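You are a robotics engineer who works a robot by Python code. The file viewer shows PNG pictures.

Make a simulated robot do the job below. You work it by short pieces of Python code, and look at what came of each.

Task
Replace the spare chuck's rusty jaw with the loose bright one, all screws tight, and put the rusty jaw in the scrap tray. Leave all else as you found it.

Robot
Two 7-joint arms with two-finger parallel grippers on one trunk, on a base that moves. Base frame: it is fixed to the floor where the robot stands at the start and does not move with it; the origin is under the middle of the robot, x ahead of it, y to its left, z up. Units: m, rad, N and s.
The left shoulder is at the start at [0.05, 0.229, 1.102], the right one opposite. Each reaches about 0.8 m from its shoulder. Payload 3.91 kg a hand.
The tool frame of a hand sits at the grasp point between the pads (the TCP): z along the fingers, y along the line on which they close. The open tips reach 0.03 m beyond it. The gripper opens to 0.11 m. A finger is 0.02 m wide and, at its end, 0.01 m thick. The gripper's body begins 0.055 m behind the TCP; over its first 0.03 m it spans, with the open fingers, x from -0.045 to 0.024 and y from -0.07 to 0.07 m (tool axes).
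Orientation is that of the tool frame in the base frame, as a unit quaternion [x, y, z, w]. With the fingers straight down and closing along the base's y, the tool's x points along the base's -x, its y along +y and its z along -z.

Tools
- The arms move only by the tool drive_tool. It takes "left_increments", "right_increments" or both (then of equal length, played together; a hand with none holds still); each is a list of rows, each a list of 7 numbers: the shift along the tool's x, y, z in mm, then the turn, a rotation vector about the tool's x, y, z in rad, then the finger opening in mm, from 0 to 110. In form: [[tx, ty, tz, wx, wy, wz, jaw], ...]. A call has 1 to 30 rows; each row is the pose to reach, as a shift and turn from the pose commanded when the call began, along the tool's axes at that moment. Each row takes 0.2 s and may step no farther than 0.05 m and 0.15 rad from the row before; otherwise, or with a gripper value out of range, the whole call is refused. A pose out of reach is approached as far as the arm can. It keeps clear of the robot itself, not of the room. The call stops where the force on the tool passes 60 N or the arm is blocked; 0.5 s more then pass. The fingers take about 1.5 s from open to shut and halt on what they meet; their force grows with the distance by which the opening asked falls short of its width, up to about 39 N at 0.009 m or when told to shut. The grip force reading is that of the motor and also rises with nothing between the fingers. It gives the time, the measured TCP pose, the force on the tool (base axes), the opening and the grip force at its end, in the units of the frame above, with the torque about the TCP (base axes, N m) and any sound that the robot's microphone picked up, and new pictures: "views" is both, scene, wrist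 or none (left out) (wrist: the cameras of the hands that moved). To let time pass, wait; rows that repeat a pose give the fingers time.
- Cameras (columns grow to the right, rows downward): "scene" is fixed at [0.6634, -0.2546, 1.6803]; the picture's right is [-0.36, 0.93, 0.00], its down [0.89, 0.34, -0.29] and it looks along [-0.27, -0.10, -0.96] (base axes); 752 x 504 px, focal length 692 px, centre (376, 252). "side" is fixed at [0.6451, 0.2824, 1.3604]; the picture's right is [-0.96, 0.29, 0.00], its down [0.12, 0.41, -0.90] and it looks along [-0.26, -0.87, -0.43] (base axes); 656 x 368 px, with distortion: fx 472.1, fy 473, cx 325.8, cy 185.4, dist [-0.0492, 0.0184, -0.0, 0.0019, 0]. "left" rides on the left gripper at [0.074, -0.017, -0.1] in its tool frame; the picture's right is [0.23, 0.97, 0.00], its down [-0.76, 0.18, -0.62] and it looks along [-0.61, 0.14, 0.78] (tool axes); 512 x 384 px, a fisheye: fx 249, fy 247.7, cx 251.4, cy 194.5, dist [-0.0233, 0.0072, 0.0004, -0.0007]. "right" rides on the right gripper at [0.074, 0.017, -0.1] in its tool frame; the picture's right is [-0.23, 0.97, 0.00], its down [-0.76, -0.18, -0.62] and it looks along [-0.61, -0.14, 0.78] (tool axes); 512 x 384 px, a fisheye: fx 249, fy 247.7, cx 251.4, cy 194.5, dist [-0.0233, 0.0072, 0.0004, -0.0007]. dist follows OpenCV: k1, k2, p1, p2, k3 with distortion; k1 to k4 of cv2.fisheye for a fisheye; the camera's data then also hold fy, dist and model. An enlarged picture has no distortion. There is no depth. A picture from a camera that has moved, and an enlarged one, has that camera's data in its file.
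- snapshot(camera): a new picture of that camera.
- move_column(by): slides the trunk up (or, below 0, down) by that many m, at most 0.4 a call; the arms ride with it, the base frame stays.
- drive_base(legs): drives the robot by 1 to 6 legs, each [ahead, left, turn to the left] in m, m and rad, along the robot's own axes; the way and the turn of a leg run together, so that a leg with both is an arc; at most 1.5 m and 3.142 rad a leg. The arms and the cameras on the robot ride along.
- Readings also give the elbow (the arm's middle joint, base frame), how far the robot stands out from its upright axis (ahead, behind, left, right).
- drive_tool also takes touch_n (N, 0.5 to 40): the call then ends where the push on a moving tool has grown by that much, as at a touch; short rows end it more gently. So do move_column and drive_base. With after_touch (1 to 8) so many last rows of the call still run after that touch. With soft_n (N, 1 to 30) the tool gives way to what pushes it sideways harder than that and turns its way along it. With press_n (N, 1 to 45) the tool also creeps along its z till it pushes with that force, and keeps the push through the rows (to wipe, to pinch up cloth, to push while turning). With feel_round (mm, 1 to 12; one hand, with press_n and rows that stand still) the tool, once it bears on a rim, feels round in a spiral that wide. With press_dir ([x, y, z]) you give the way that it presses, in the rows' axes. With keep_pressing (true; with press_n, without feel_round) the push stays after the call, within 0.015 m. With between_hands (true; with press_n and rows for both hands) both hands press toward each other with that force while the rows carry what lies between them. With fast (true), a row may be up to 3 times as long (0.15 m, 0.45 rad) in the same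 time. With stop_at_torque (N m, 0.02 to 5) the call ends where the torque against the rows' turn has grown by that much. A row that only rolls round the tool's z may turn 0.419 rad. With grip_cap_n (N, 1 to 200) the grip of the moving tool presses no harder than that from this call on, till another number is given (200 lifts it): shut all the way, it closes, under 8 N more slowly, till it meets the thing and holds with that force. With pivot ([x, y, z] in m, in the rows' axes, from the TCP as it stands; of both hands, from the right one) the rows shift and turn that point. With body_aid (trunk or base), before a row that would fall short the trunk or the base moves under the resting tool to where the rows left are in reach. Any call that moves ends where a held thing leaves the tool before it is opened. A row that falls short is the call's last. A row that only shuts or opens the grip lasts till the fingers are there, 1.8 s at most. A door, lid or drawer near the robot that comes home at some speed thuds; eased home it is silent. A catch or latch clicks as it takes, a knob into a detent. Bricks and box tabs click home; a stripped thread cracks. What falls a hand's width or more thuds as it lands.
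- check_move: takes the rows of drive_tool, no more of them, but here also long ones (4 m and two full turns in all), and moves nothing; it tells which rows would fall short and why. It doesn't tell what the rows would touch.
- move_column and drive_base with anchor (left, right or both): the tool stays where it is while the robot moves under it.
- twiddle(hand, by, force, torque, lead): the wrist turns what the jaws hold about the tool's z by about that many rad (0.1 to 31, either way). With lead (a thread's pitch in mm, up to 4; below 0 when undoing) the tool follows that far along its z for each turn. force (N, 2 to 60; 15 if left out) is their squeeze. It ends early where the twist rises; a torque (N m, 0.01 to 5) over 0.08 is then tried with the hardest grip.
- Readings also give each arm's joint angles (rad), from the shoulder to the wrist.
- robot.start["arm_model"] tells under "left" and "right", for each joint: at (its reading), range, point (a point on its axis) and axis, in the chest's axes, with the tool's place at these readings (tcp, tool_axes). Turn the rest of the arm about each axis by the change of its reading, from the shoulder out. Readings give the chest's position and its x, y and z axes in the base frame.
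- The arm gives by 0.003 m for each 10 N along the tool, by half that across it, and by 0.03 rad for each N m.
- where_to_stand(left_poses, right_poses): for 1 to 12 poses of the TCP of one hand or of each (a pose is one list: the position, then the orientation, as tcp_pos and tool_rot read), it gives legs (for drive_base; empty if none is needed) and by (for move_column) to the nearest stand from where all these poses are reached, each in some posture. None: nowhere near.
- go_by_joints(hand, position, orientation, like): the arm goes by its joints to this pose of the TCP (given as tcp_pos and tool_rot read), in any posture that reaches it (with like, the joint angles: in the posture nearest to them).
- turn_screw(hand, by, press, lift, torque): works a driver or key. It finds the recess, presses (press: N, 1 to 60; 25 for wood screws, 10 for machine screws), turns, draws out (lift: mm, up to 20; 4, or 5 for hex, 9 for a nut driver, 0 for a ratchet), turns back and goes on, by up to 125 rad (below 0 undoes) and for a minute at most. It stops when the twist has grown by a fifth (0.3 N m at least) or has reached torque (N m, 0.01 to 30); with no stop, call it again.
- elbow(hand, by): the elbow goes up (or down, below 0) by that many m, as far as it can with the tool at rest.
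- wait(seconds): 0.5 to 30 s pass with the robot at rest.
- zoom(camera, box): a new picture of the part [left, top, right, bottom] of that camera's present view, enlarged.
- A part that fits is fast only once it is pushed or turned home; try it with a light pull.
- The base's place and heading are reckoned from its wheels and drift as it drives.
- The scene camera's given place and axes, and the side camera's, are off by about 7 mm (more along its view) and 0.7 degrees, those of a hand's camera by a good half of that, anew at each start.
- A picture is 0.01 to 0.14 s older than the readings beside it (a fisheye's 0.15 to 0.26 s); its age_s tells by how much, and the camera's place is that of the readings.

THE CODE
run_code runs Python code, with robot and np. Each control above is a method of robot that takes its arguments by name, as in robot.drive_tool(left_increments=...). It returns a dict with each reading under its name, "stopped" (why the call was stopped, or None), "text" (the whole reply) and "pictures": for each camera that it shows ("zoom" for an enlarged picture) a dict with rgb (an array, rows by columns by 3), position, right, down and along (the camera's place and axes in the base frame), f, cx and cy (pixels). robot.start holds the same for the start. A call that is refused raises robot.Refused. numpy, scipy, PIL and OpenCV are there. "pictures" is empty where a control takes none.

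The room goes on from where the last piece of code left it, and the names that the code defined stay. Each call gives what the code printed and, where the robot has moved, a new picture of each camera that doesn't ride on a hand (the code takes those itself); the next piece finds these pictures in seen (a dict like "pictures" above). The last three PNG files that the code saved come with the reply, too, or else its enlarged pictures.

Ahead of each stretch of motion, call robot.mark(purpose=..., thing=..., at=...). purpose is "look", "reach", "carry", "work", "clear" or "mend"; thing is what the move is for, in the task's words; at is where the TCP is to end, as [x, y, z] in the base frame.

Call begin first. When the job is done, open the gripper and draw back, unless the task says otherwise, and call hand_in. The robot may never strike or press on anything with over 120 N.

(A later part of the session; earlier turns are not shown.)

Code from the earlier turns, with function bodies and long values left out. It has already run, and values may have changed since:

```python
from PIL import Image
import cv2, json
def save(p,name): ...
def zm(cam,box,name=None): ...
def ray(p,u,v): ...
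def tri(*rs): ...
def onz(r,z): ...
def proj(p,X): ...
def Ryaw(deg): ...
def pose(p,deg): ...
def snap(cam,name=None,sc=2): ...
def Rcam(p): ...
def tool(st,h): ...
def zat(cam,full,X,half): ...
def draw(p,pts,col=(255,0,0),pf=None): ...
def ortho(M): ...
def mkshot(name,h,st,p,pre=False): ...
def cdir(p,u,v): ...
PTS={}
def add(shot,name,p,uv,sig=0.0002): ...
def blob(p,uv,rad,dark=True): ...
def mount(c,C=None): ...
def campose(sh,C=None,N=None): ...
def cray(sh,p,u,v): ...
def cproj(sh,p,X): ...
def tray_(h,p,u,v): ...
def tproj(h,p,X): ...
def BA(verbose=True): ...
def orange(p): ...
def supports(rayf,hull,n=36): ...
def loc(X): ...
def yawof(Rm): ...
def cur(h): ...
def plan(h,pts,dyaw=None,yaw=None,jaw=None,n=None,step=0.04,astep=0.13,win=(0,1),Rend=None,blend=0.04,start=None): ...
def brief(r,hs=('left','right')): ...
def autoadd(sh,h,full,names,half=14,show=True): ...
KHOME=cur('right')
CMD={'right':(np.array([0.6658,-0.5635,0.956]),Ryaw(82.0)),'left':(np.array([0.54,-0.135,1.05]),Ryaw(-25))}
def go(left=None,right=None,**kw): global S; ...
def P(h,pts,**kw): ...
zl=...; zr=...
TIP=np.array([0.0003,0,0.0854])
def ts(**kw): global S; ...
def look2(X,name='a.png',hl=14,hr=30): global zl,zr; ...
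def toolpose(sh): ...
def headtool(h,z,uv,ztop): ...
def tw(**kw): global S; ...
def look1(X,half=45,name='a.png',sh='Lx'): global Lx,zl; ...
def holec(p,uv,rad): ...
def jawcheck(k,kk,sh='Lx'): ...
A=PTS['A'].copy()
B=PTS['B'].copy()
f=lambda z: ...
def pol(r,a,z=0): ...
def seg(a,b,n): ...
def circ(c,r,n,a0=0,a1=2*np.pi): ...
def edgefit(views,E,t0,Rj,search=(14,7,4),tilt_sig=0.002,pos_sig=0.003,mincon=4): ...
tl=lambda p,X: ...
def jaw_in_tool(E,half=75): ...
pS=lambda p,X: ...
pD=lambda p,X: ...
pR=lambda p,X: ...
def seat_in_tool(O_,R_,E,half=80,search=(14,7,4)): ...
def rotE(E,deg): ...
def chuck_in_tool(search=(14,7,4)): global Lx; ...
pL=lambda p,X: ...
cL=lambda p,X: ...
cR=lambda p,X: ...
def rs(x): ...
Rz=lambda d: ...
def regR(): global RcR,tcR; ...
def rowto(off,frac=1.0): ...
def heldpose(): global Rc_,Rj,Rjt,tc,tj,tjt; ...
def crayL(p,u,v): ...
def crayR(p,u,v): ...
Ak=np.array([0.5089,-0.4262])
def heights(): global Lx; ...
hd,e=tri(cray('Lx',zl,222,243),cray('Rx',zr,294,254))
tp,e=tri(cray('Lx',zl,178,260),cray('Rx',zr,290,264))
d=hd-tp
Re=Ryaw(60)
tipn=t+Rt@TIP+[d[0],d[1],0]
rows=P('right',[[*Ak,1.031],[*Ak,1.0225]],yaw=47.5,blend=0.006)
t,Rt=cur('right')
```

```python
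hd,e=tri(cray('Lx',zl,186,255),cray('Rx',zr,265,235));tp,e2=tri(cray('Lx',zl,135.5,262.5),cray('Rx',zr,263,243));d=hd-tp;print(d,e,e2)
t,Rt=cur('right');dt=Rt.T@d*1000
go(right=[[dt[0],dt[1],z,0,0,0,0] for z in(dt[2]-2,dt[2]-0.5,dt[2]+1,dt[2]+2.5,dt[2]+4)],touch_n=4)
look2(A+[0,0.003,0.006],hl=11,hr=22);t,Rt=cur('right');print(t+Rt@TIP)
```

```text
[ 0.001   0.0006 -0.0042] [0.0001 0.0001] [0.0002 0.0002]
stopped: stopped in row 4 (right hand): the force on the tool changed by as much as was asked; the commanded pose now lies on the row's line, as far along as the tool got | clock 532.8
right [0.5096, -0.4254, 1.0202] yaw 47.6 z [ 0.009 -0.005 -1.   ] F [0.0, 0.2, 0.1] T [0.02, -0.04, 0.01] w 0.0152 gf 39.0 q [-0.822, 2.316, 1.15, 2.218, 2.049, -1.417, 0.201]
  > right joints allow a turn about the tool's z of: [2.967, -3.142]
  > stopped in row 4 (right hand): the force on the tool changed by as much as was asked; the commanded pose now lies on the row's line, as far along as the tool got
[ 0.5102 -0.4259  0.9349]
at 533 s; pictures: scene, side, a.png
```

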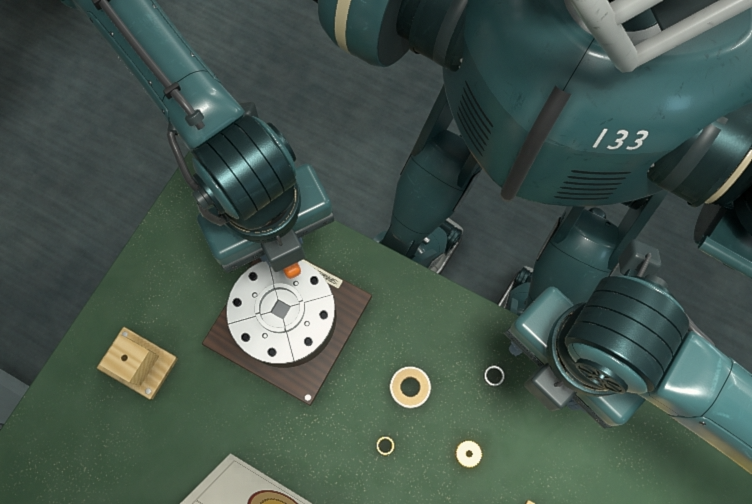

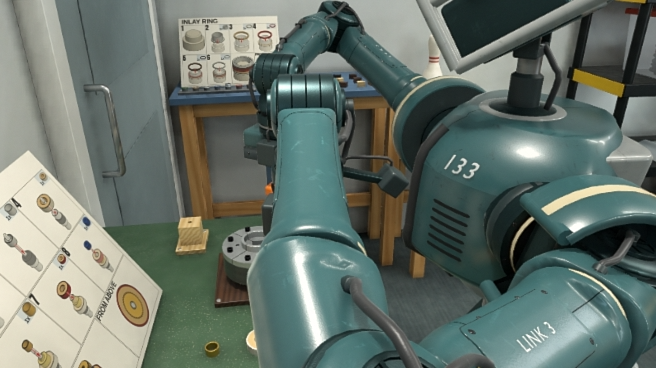

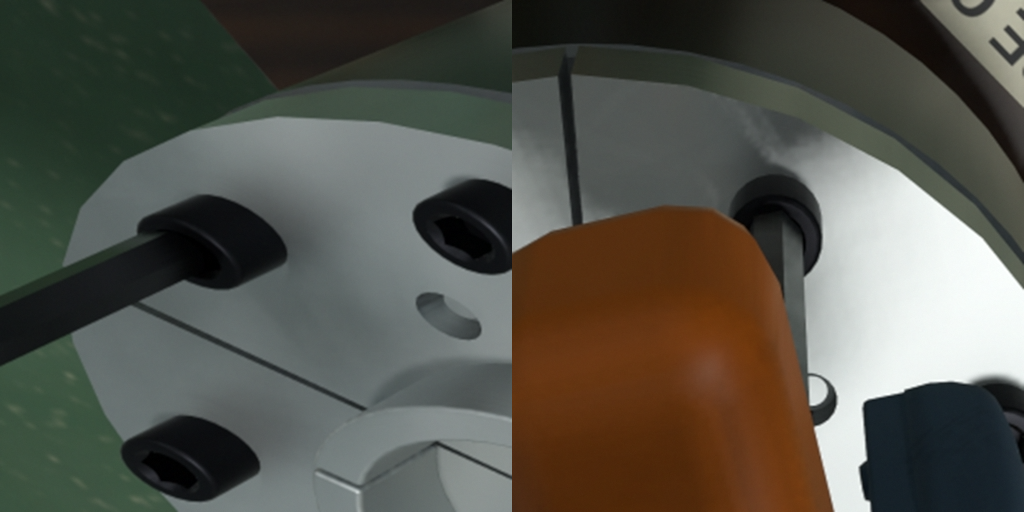

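```python
go(right=[[0,0,0,0,0,0,0]]*3,press_n=8,feel_round=2)
look2(A+[0,0.003,0.006],hl=11,hr=22);t,Rt=cur('right');print(t+Rt@TIP)
```

```text
stopped: None | clock 549.7
right [0.5082, -0.4232, 1.0162] yaw 47.5 z [ 0.016 -0.011 -1.   ] F [1.4, -1.5, 9.8] T [-0.19, -0.17, 0.3] w 0.0152 gf 38.7 q [-0.792, 2.33, 1.112, 2.229, 2.049, -1.388, 0.204]
  > right joints allow a turn about the tool's z of: [2.967, -3.316]
  > the right tool went since the first touch: [-0.0012, 0.0004, -0.0014]
[ 0.509  -0.4251  0.9314]
at 550 s; pictures: scene, side, a.png
```

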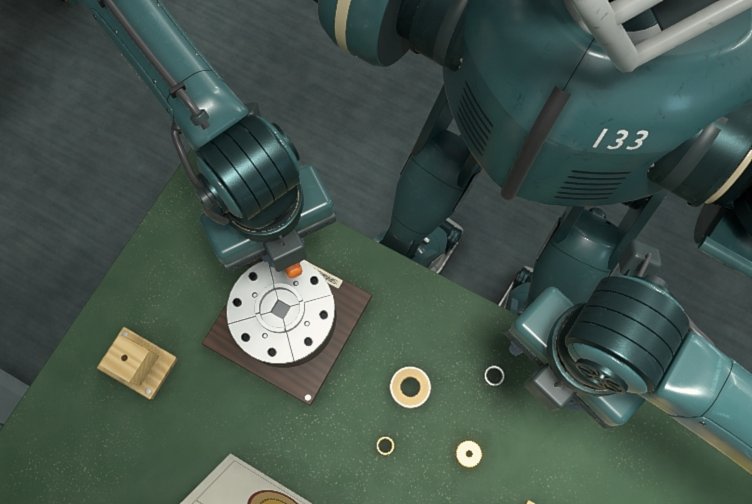

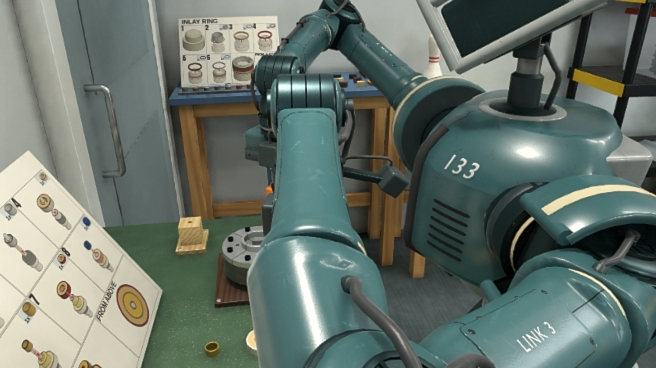

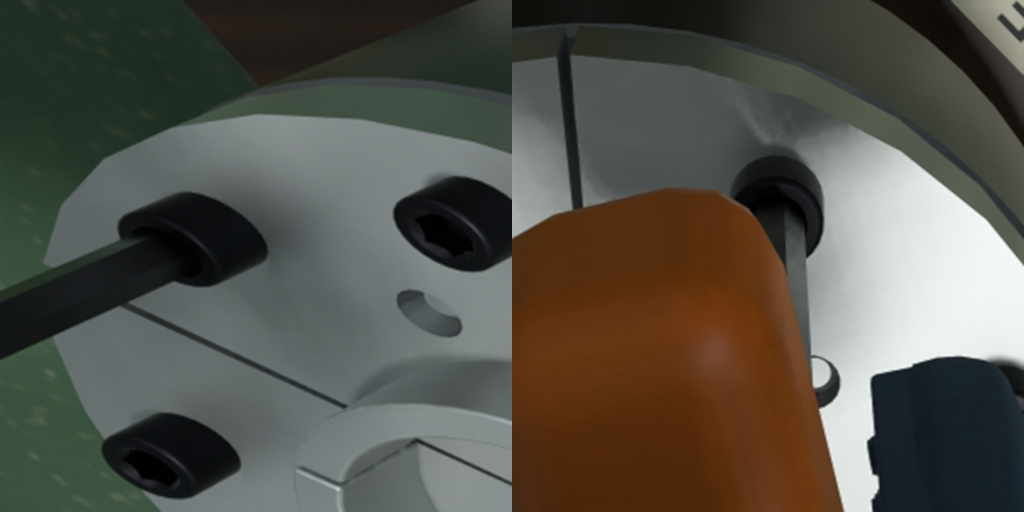

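```python
go(right=[[0,0,0,0,0,a,0] for a in(0.04,0.07,0.10,0.13,0.16,0.19)],stop_at_torque=0.6)
look2(A+[0,0.003,0.006],hl=11,hr=22)
```

```text
stopped: None | clock 552.0
right [0.5086, -0.4225, 1.017] yaw 38.4 z [ 0.012 -0.015 -1.   ] F [2.4, -2.5, 7.5] T [-0.16, -0.14, 0.82] w 0.0152 gf 38.9 q [-0.768, 2.346, 1.084, 2.224, 2.063, -1.372, 0.356]
  > right joints allow a turn about the tool's z of: [2.793, -3.491]
at 552 s; pictures: scene, side, a.png
```

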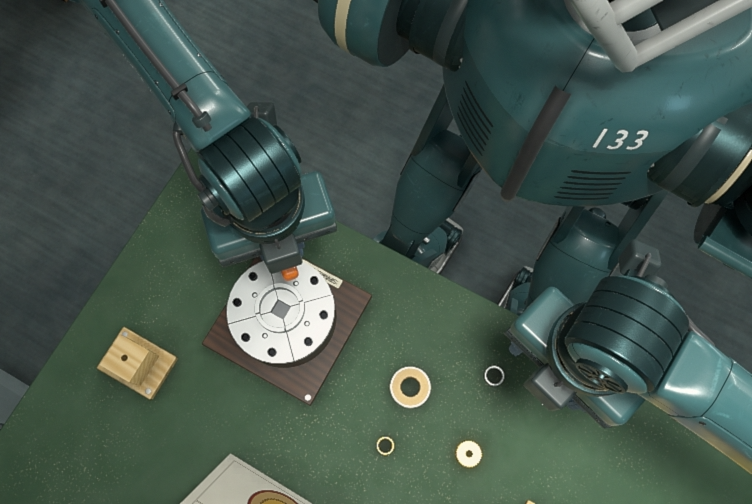

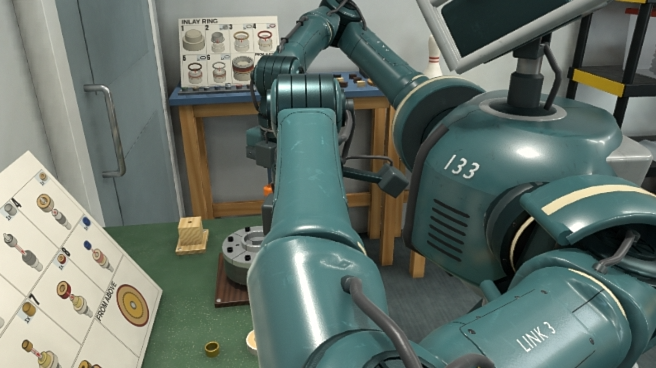

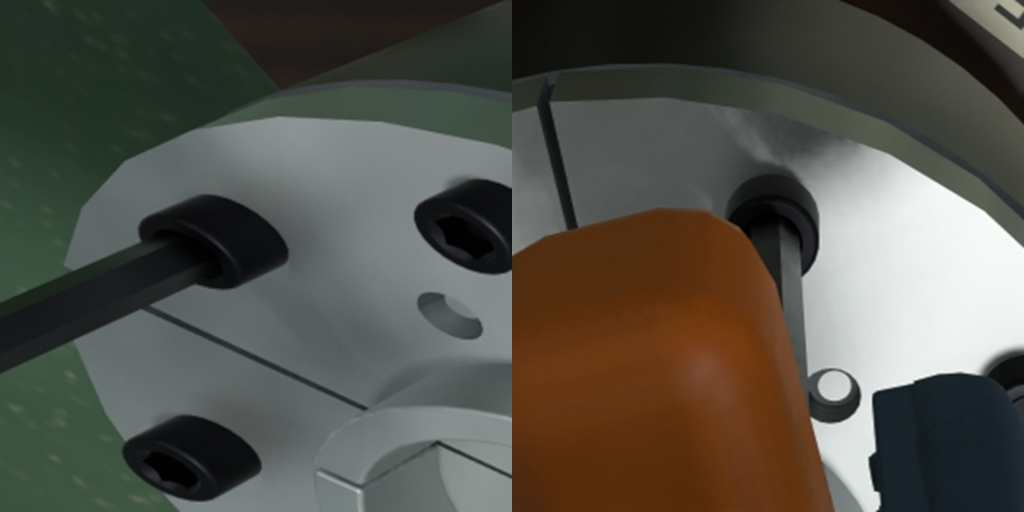

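```python
robot.mark(purpose='carry',thing='hex key, back to its stand',at=KHOME[0].tolist())
go(right=[[0,0,-1,0,0,-0.09,0],[0,0,-4,0,0,-0.13,0],[0,0,-10,0,0,-0.13,0],[0,0,-20,0,0,-0.15,0]])
CMD['right']=cur('right');t0=CMD['right'][0]
rows=P('right',[[t0[0],t0[1],1.052],[0.6668,-0.5632,1.04],[0.6668,-0.5632,1.003]],yaw=82,blend=0.02,step=0.03)
c=robot.check_move(right_increments=rows);print(len(rows),c['text'])
if 'every row' in c['text']:
    go(right=rows)
    look2(PTS['kh']+[0,0,0.004],hl=9,hr=26);t,Rt=cur('right');print(t+Rt@TIP,PTS['kh'])
    zs=zm('side',[170,200,210,236],'b.png')
    zm('scene',[215,245,345,375],'c.png')
```

```text
stopped: None | clock 553.1
right [0.509, -0.4233, 1.0347] yaw 45.3 z [ 0.001 -0.002 -1.   ] F [-0.2, 0.4, -0.7] T [-0.01, -0.01, -0.04] w 0.0151 gf 38.7 q [-0.747, 2.335, 1.115, 2.197, 2.117, -1.415, 0.215]
  > right joints allow a turn about the tool's z of: [2.967, -3.316]
10 every row is in reach
stopped: None | clock 555.6
right [0.6654, -0.5607, 1.001] yaw 82.3 z [ 0.002 -0.006 -1.   ] F [0.5, -0.1, 0.0] T [0.01, -0.01, 0.01] w 0.0151 gf 38.5 q [-1.031, 2.391, 1.045, 1.497, 1.96, -1.47, -1.025]
  > right joints allow a turn about the tool's z of: [4.189, -1.92]
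[ 0.6648 -0.562   0.9158] [ 0.6685 -0.5645  0.9088]
at 556 s; pictures: scene, side, a.png, b.png, c.png
```

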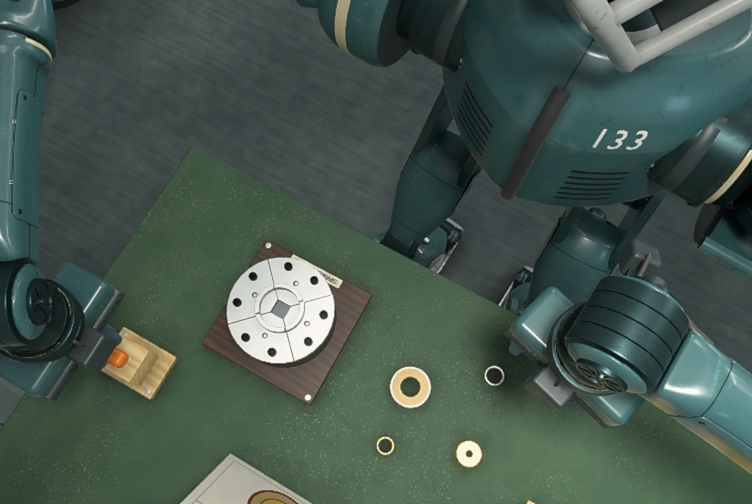

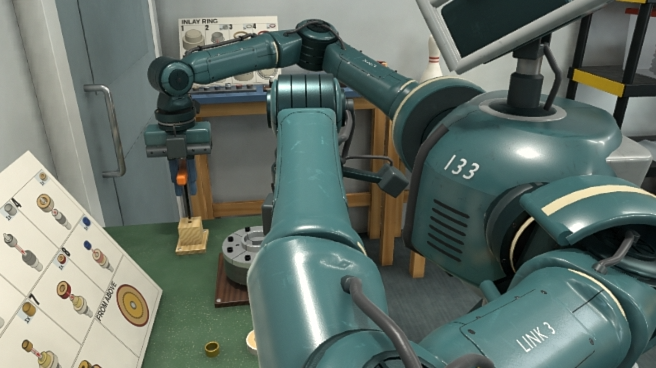

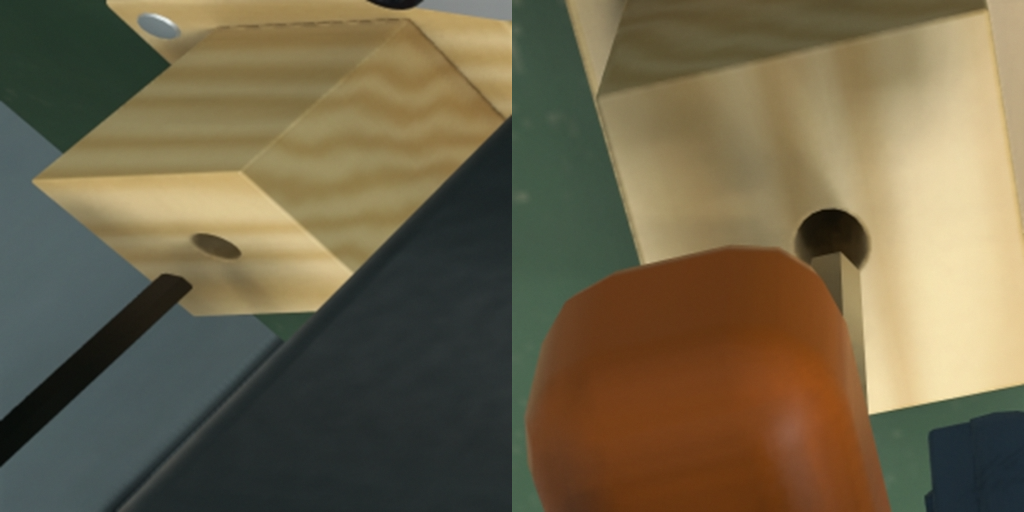

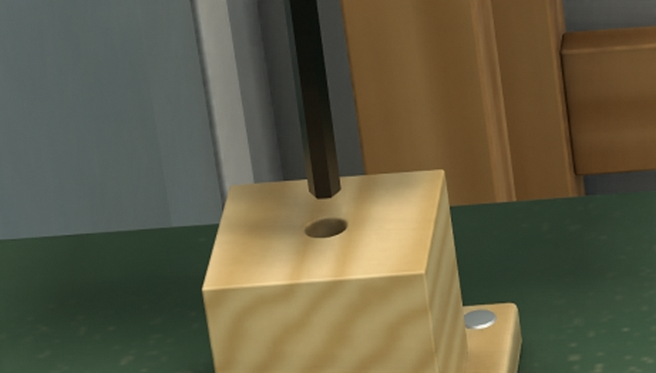

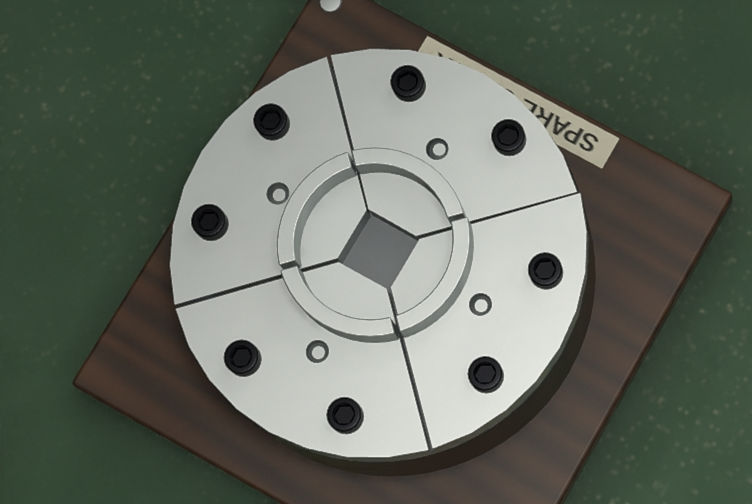

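```python
hd,e=tri(cray('Lx',zl,216,245.5),cray('Rx',zr,320,244),cray('side',zs,325.5,227));tp,e2=tri(cray('Lx',zl,176,281),cray('Rx',zr,321,277),cray('side',zs,324,191));d=hd-tp;print(d,e,e2)
t,Rt=cur('right');dt=Rt.T@d*1000;print(dt)
go(right=[[dt[0],dt[1],z,0,0,0,0] for z in(3,6,10,15,22,30,38,43,46,48,50)],touch_n=4)
look2(PTS['kh']+[0,0,0.004],hl=9,hr=26);t,Rt=cur('right');print(t,KHOME[0])
```

```text
[ 0.0003 -0.0003 -0.0082] [0.0005 0.0012 0.0015] [0.0008 0.001  0.0013]
[ 0.1919 -0.3597  8.2155]
stopped: stopped in row 11 (right hand): the force on the tool changed by as much as was asked; the commanded pose now lies on the row's line, as far along as the tool got | clock 559.0
right [0.6667, -0.5621, 0.9542] yaw 82.3 z [ 0.002 -0.006 -1.   ] F [0.5, 0.2, -0.1] T [-0.04, -0.02, -0.02] w 0.0151 gf 38.8 q [-1.063, 2.407, 0.942, 1.525, 1.957, -1.335, -1.021]
  > right joints allow a turn about the tool's z of: [4.014, -1.92]
  > stopped in row 11 (right hand): the force on the tool changed by as much as was asked; the commanded pose now lies on the row's line, as far along as the tool got
[ 0.6664 -0.5618  0.9539] [ 0.6661 -0.5631  0.9551]
at 559 s; pictures: scene, side, a.png
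```

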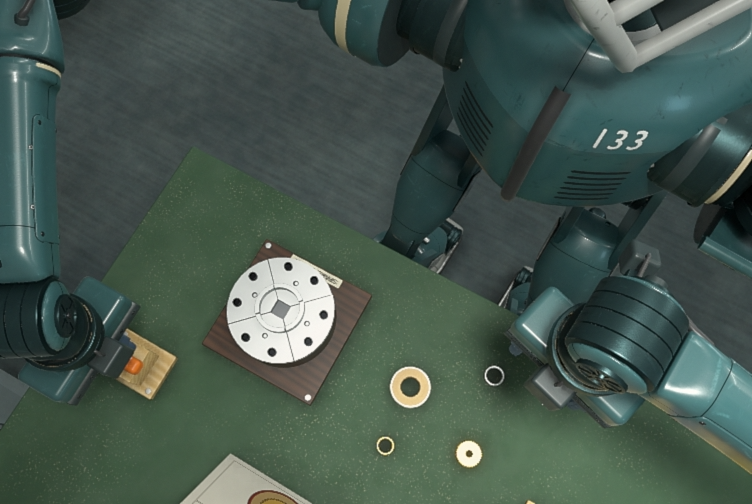

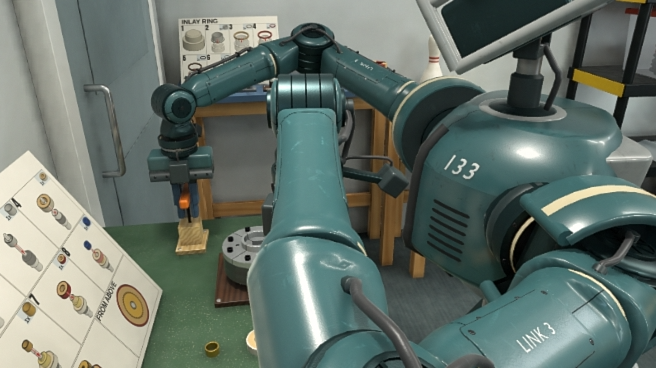

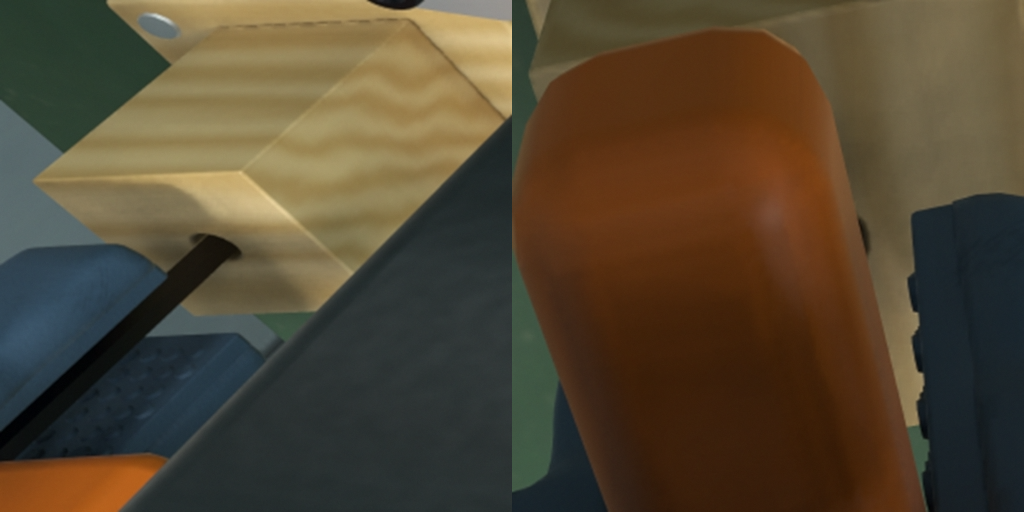

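```python
robot.mark(purpose='clear',thing='hex key',at=[0.57,-0.62,1.09])
go(right=[[0,0,0,0,0,0,50]])
t0=CMD['right'][0]
go(right=P('right',[[t0[0],t0[1],1.07],[0.57,-0.62,1.09]],blend=0.04,step=0.035,jaw=90))
Lf=snap('left','L.png')
za=zm('left',[350,215,450,285]);zb=zm('side',[150,175,300,300])
Image.fromarray(np.hstack([cv2.resize(za['rgb'],(373,373)),zb['rgb']])).save('a.png')
heights()
```

```text
stopped: None | clock 559.9
right [0.6681, -0.5643, 0.9535] yaw 82.1 z [ 0.002 -0.006 -1.   ] F [0.2, 0.0, -0.4] T [-0.02, 0.02, 0.02] w 0.0503 gf 0.0 q [-1.065, 2.407, 0.942, 1.522, 1.957, -1.337, -1.025]
  > right joints allow a turn about the tool's z of: [4.014, -1.92]
stopped: None | clock 561.9
right [0.5711, -0.6209, 1.0902] yaw 82.3 z [ 0.003 -0.    -1.   ] F [0.4, -0.2, 0.0] T [-0.04, 0.02, 0.04] w 0.0902 gf 0.1 q [-0.672, 2.131, 0.944, 1.665, 2.018, -1.702, -1.112]
  > right joints allow a turn about the tool's z of: [4.363, -1.92]
fit [-0.747  -1.1025  0.4649 -3.4379 -0.7704 -4.1128] inliers 135 / 150
A bottom 0.21 top -0.53 mm
B bottom 0.17 top -0.59 mm
H bottom 0.13 top -0.55 mm
G bottom 0.17 top -0.60 mm
C bottom 0.33 top -0.48 mm
D bottom 0.30 top -0.53 mm
E bottom 0.15 top -0.72 mm
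F bottom 0.18 top -0.57 mm
at 562 s; pictures: scene, side, L.png, a.png, c.png
```

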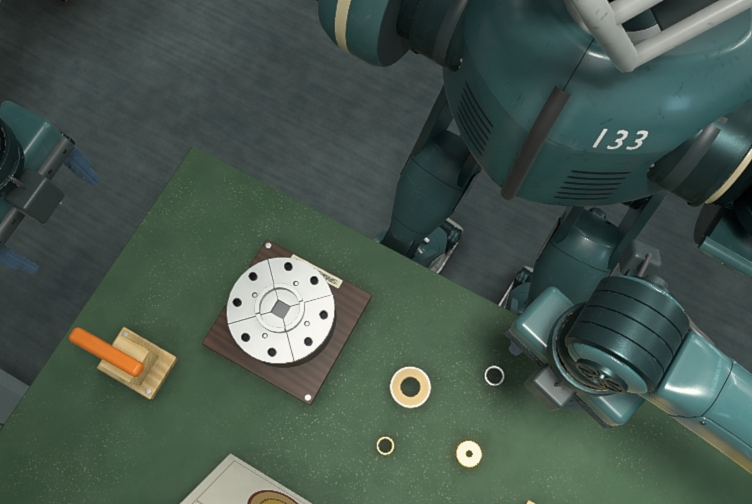

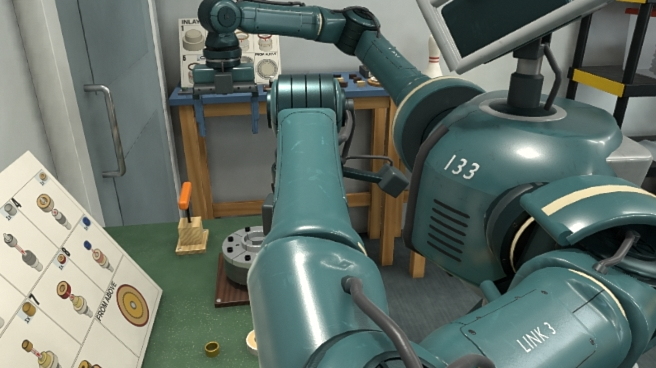

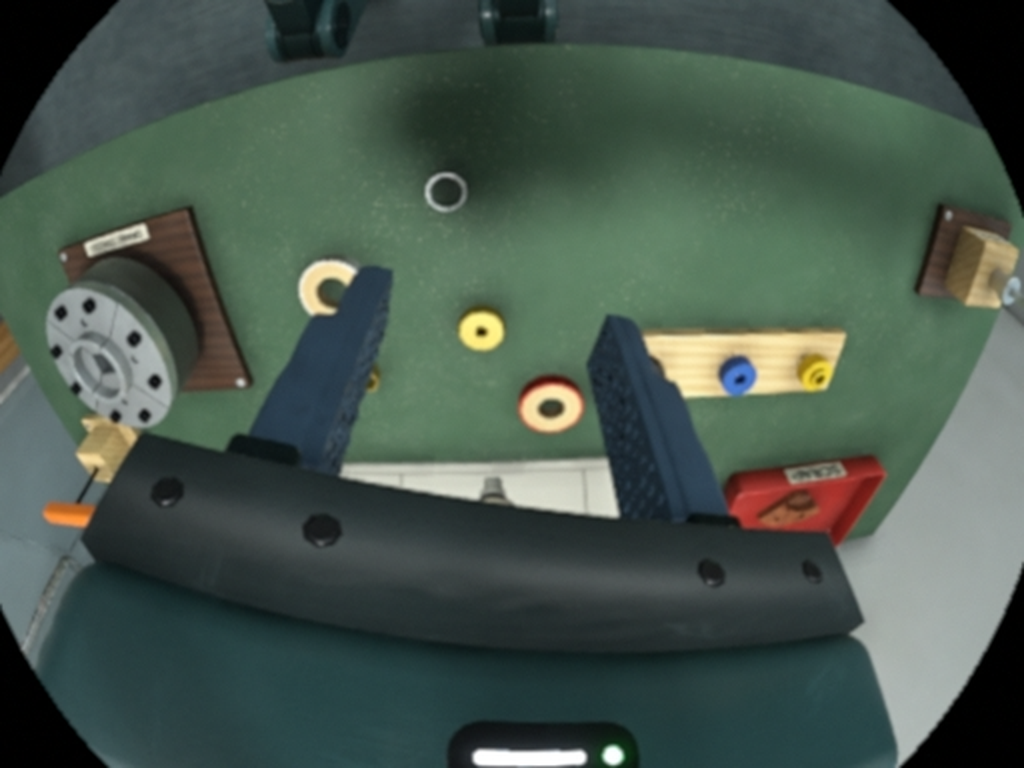

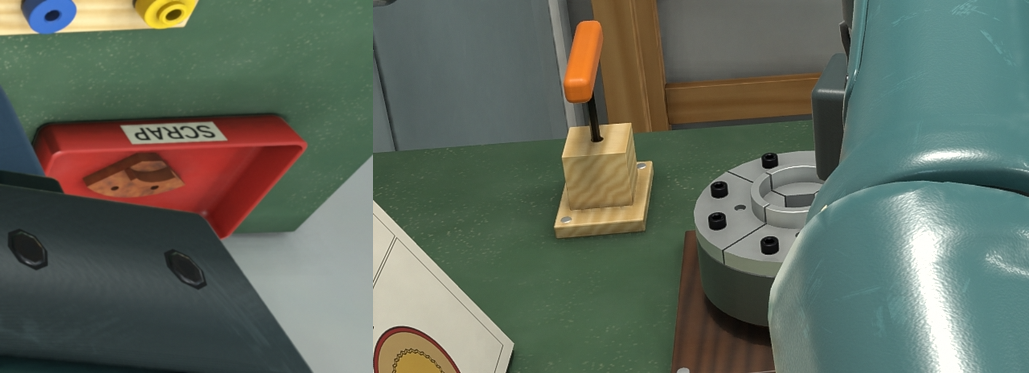

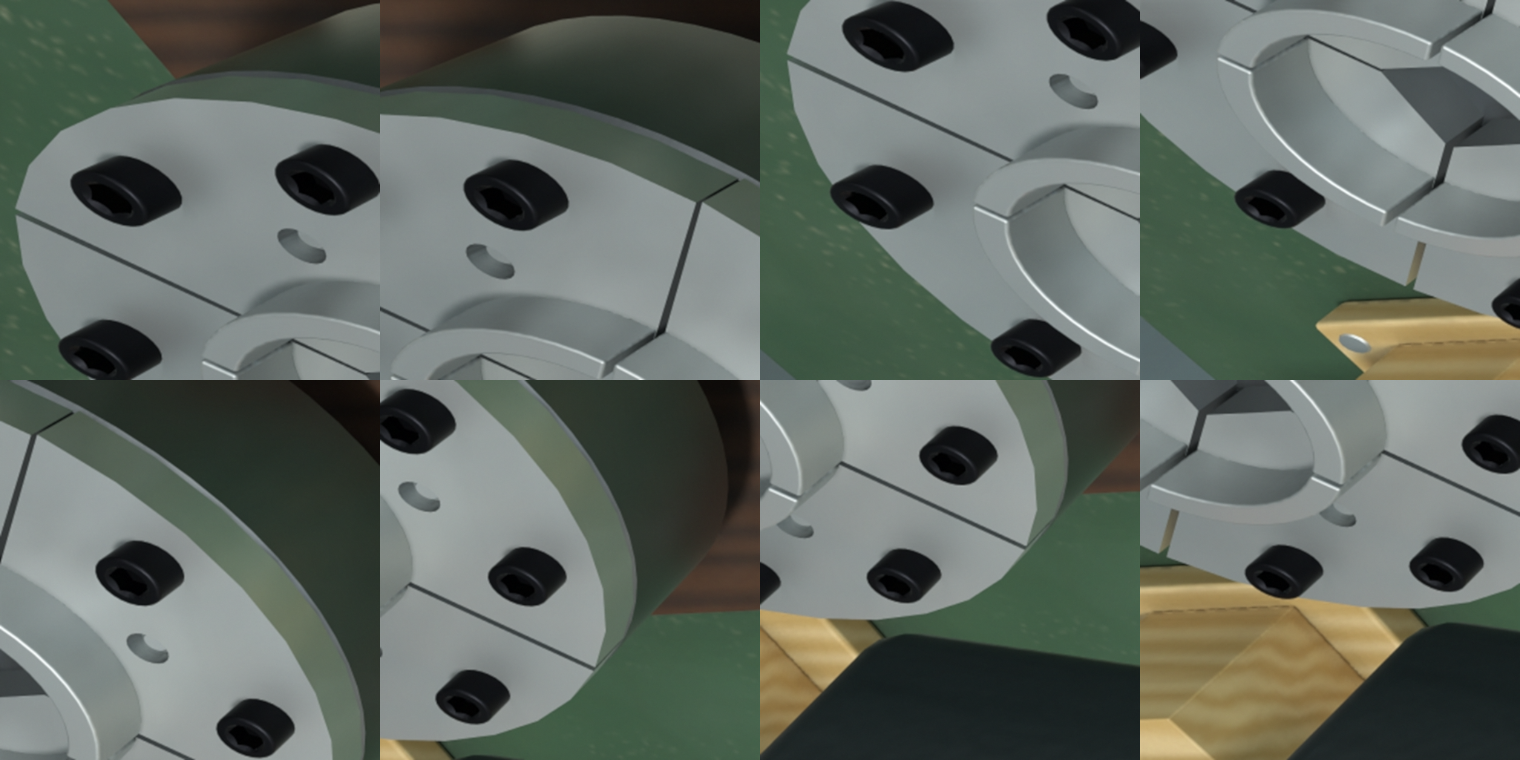

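Request:
hand_in()

```text
Handed in.
```

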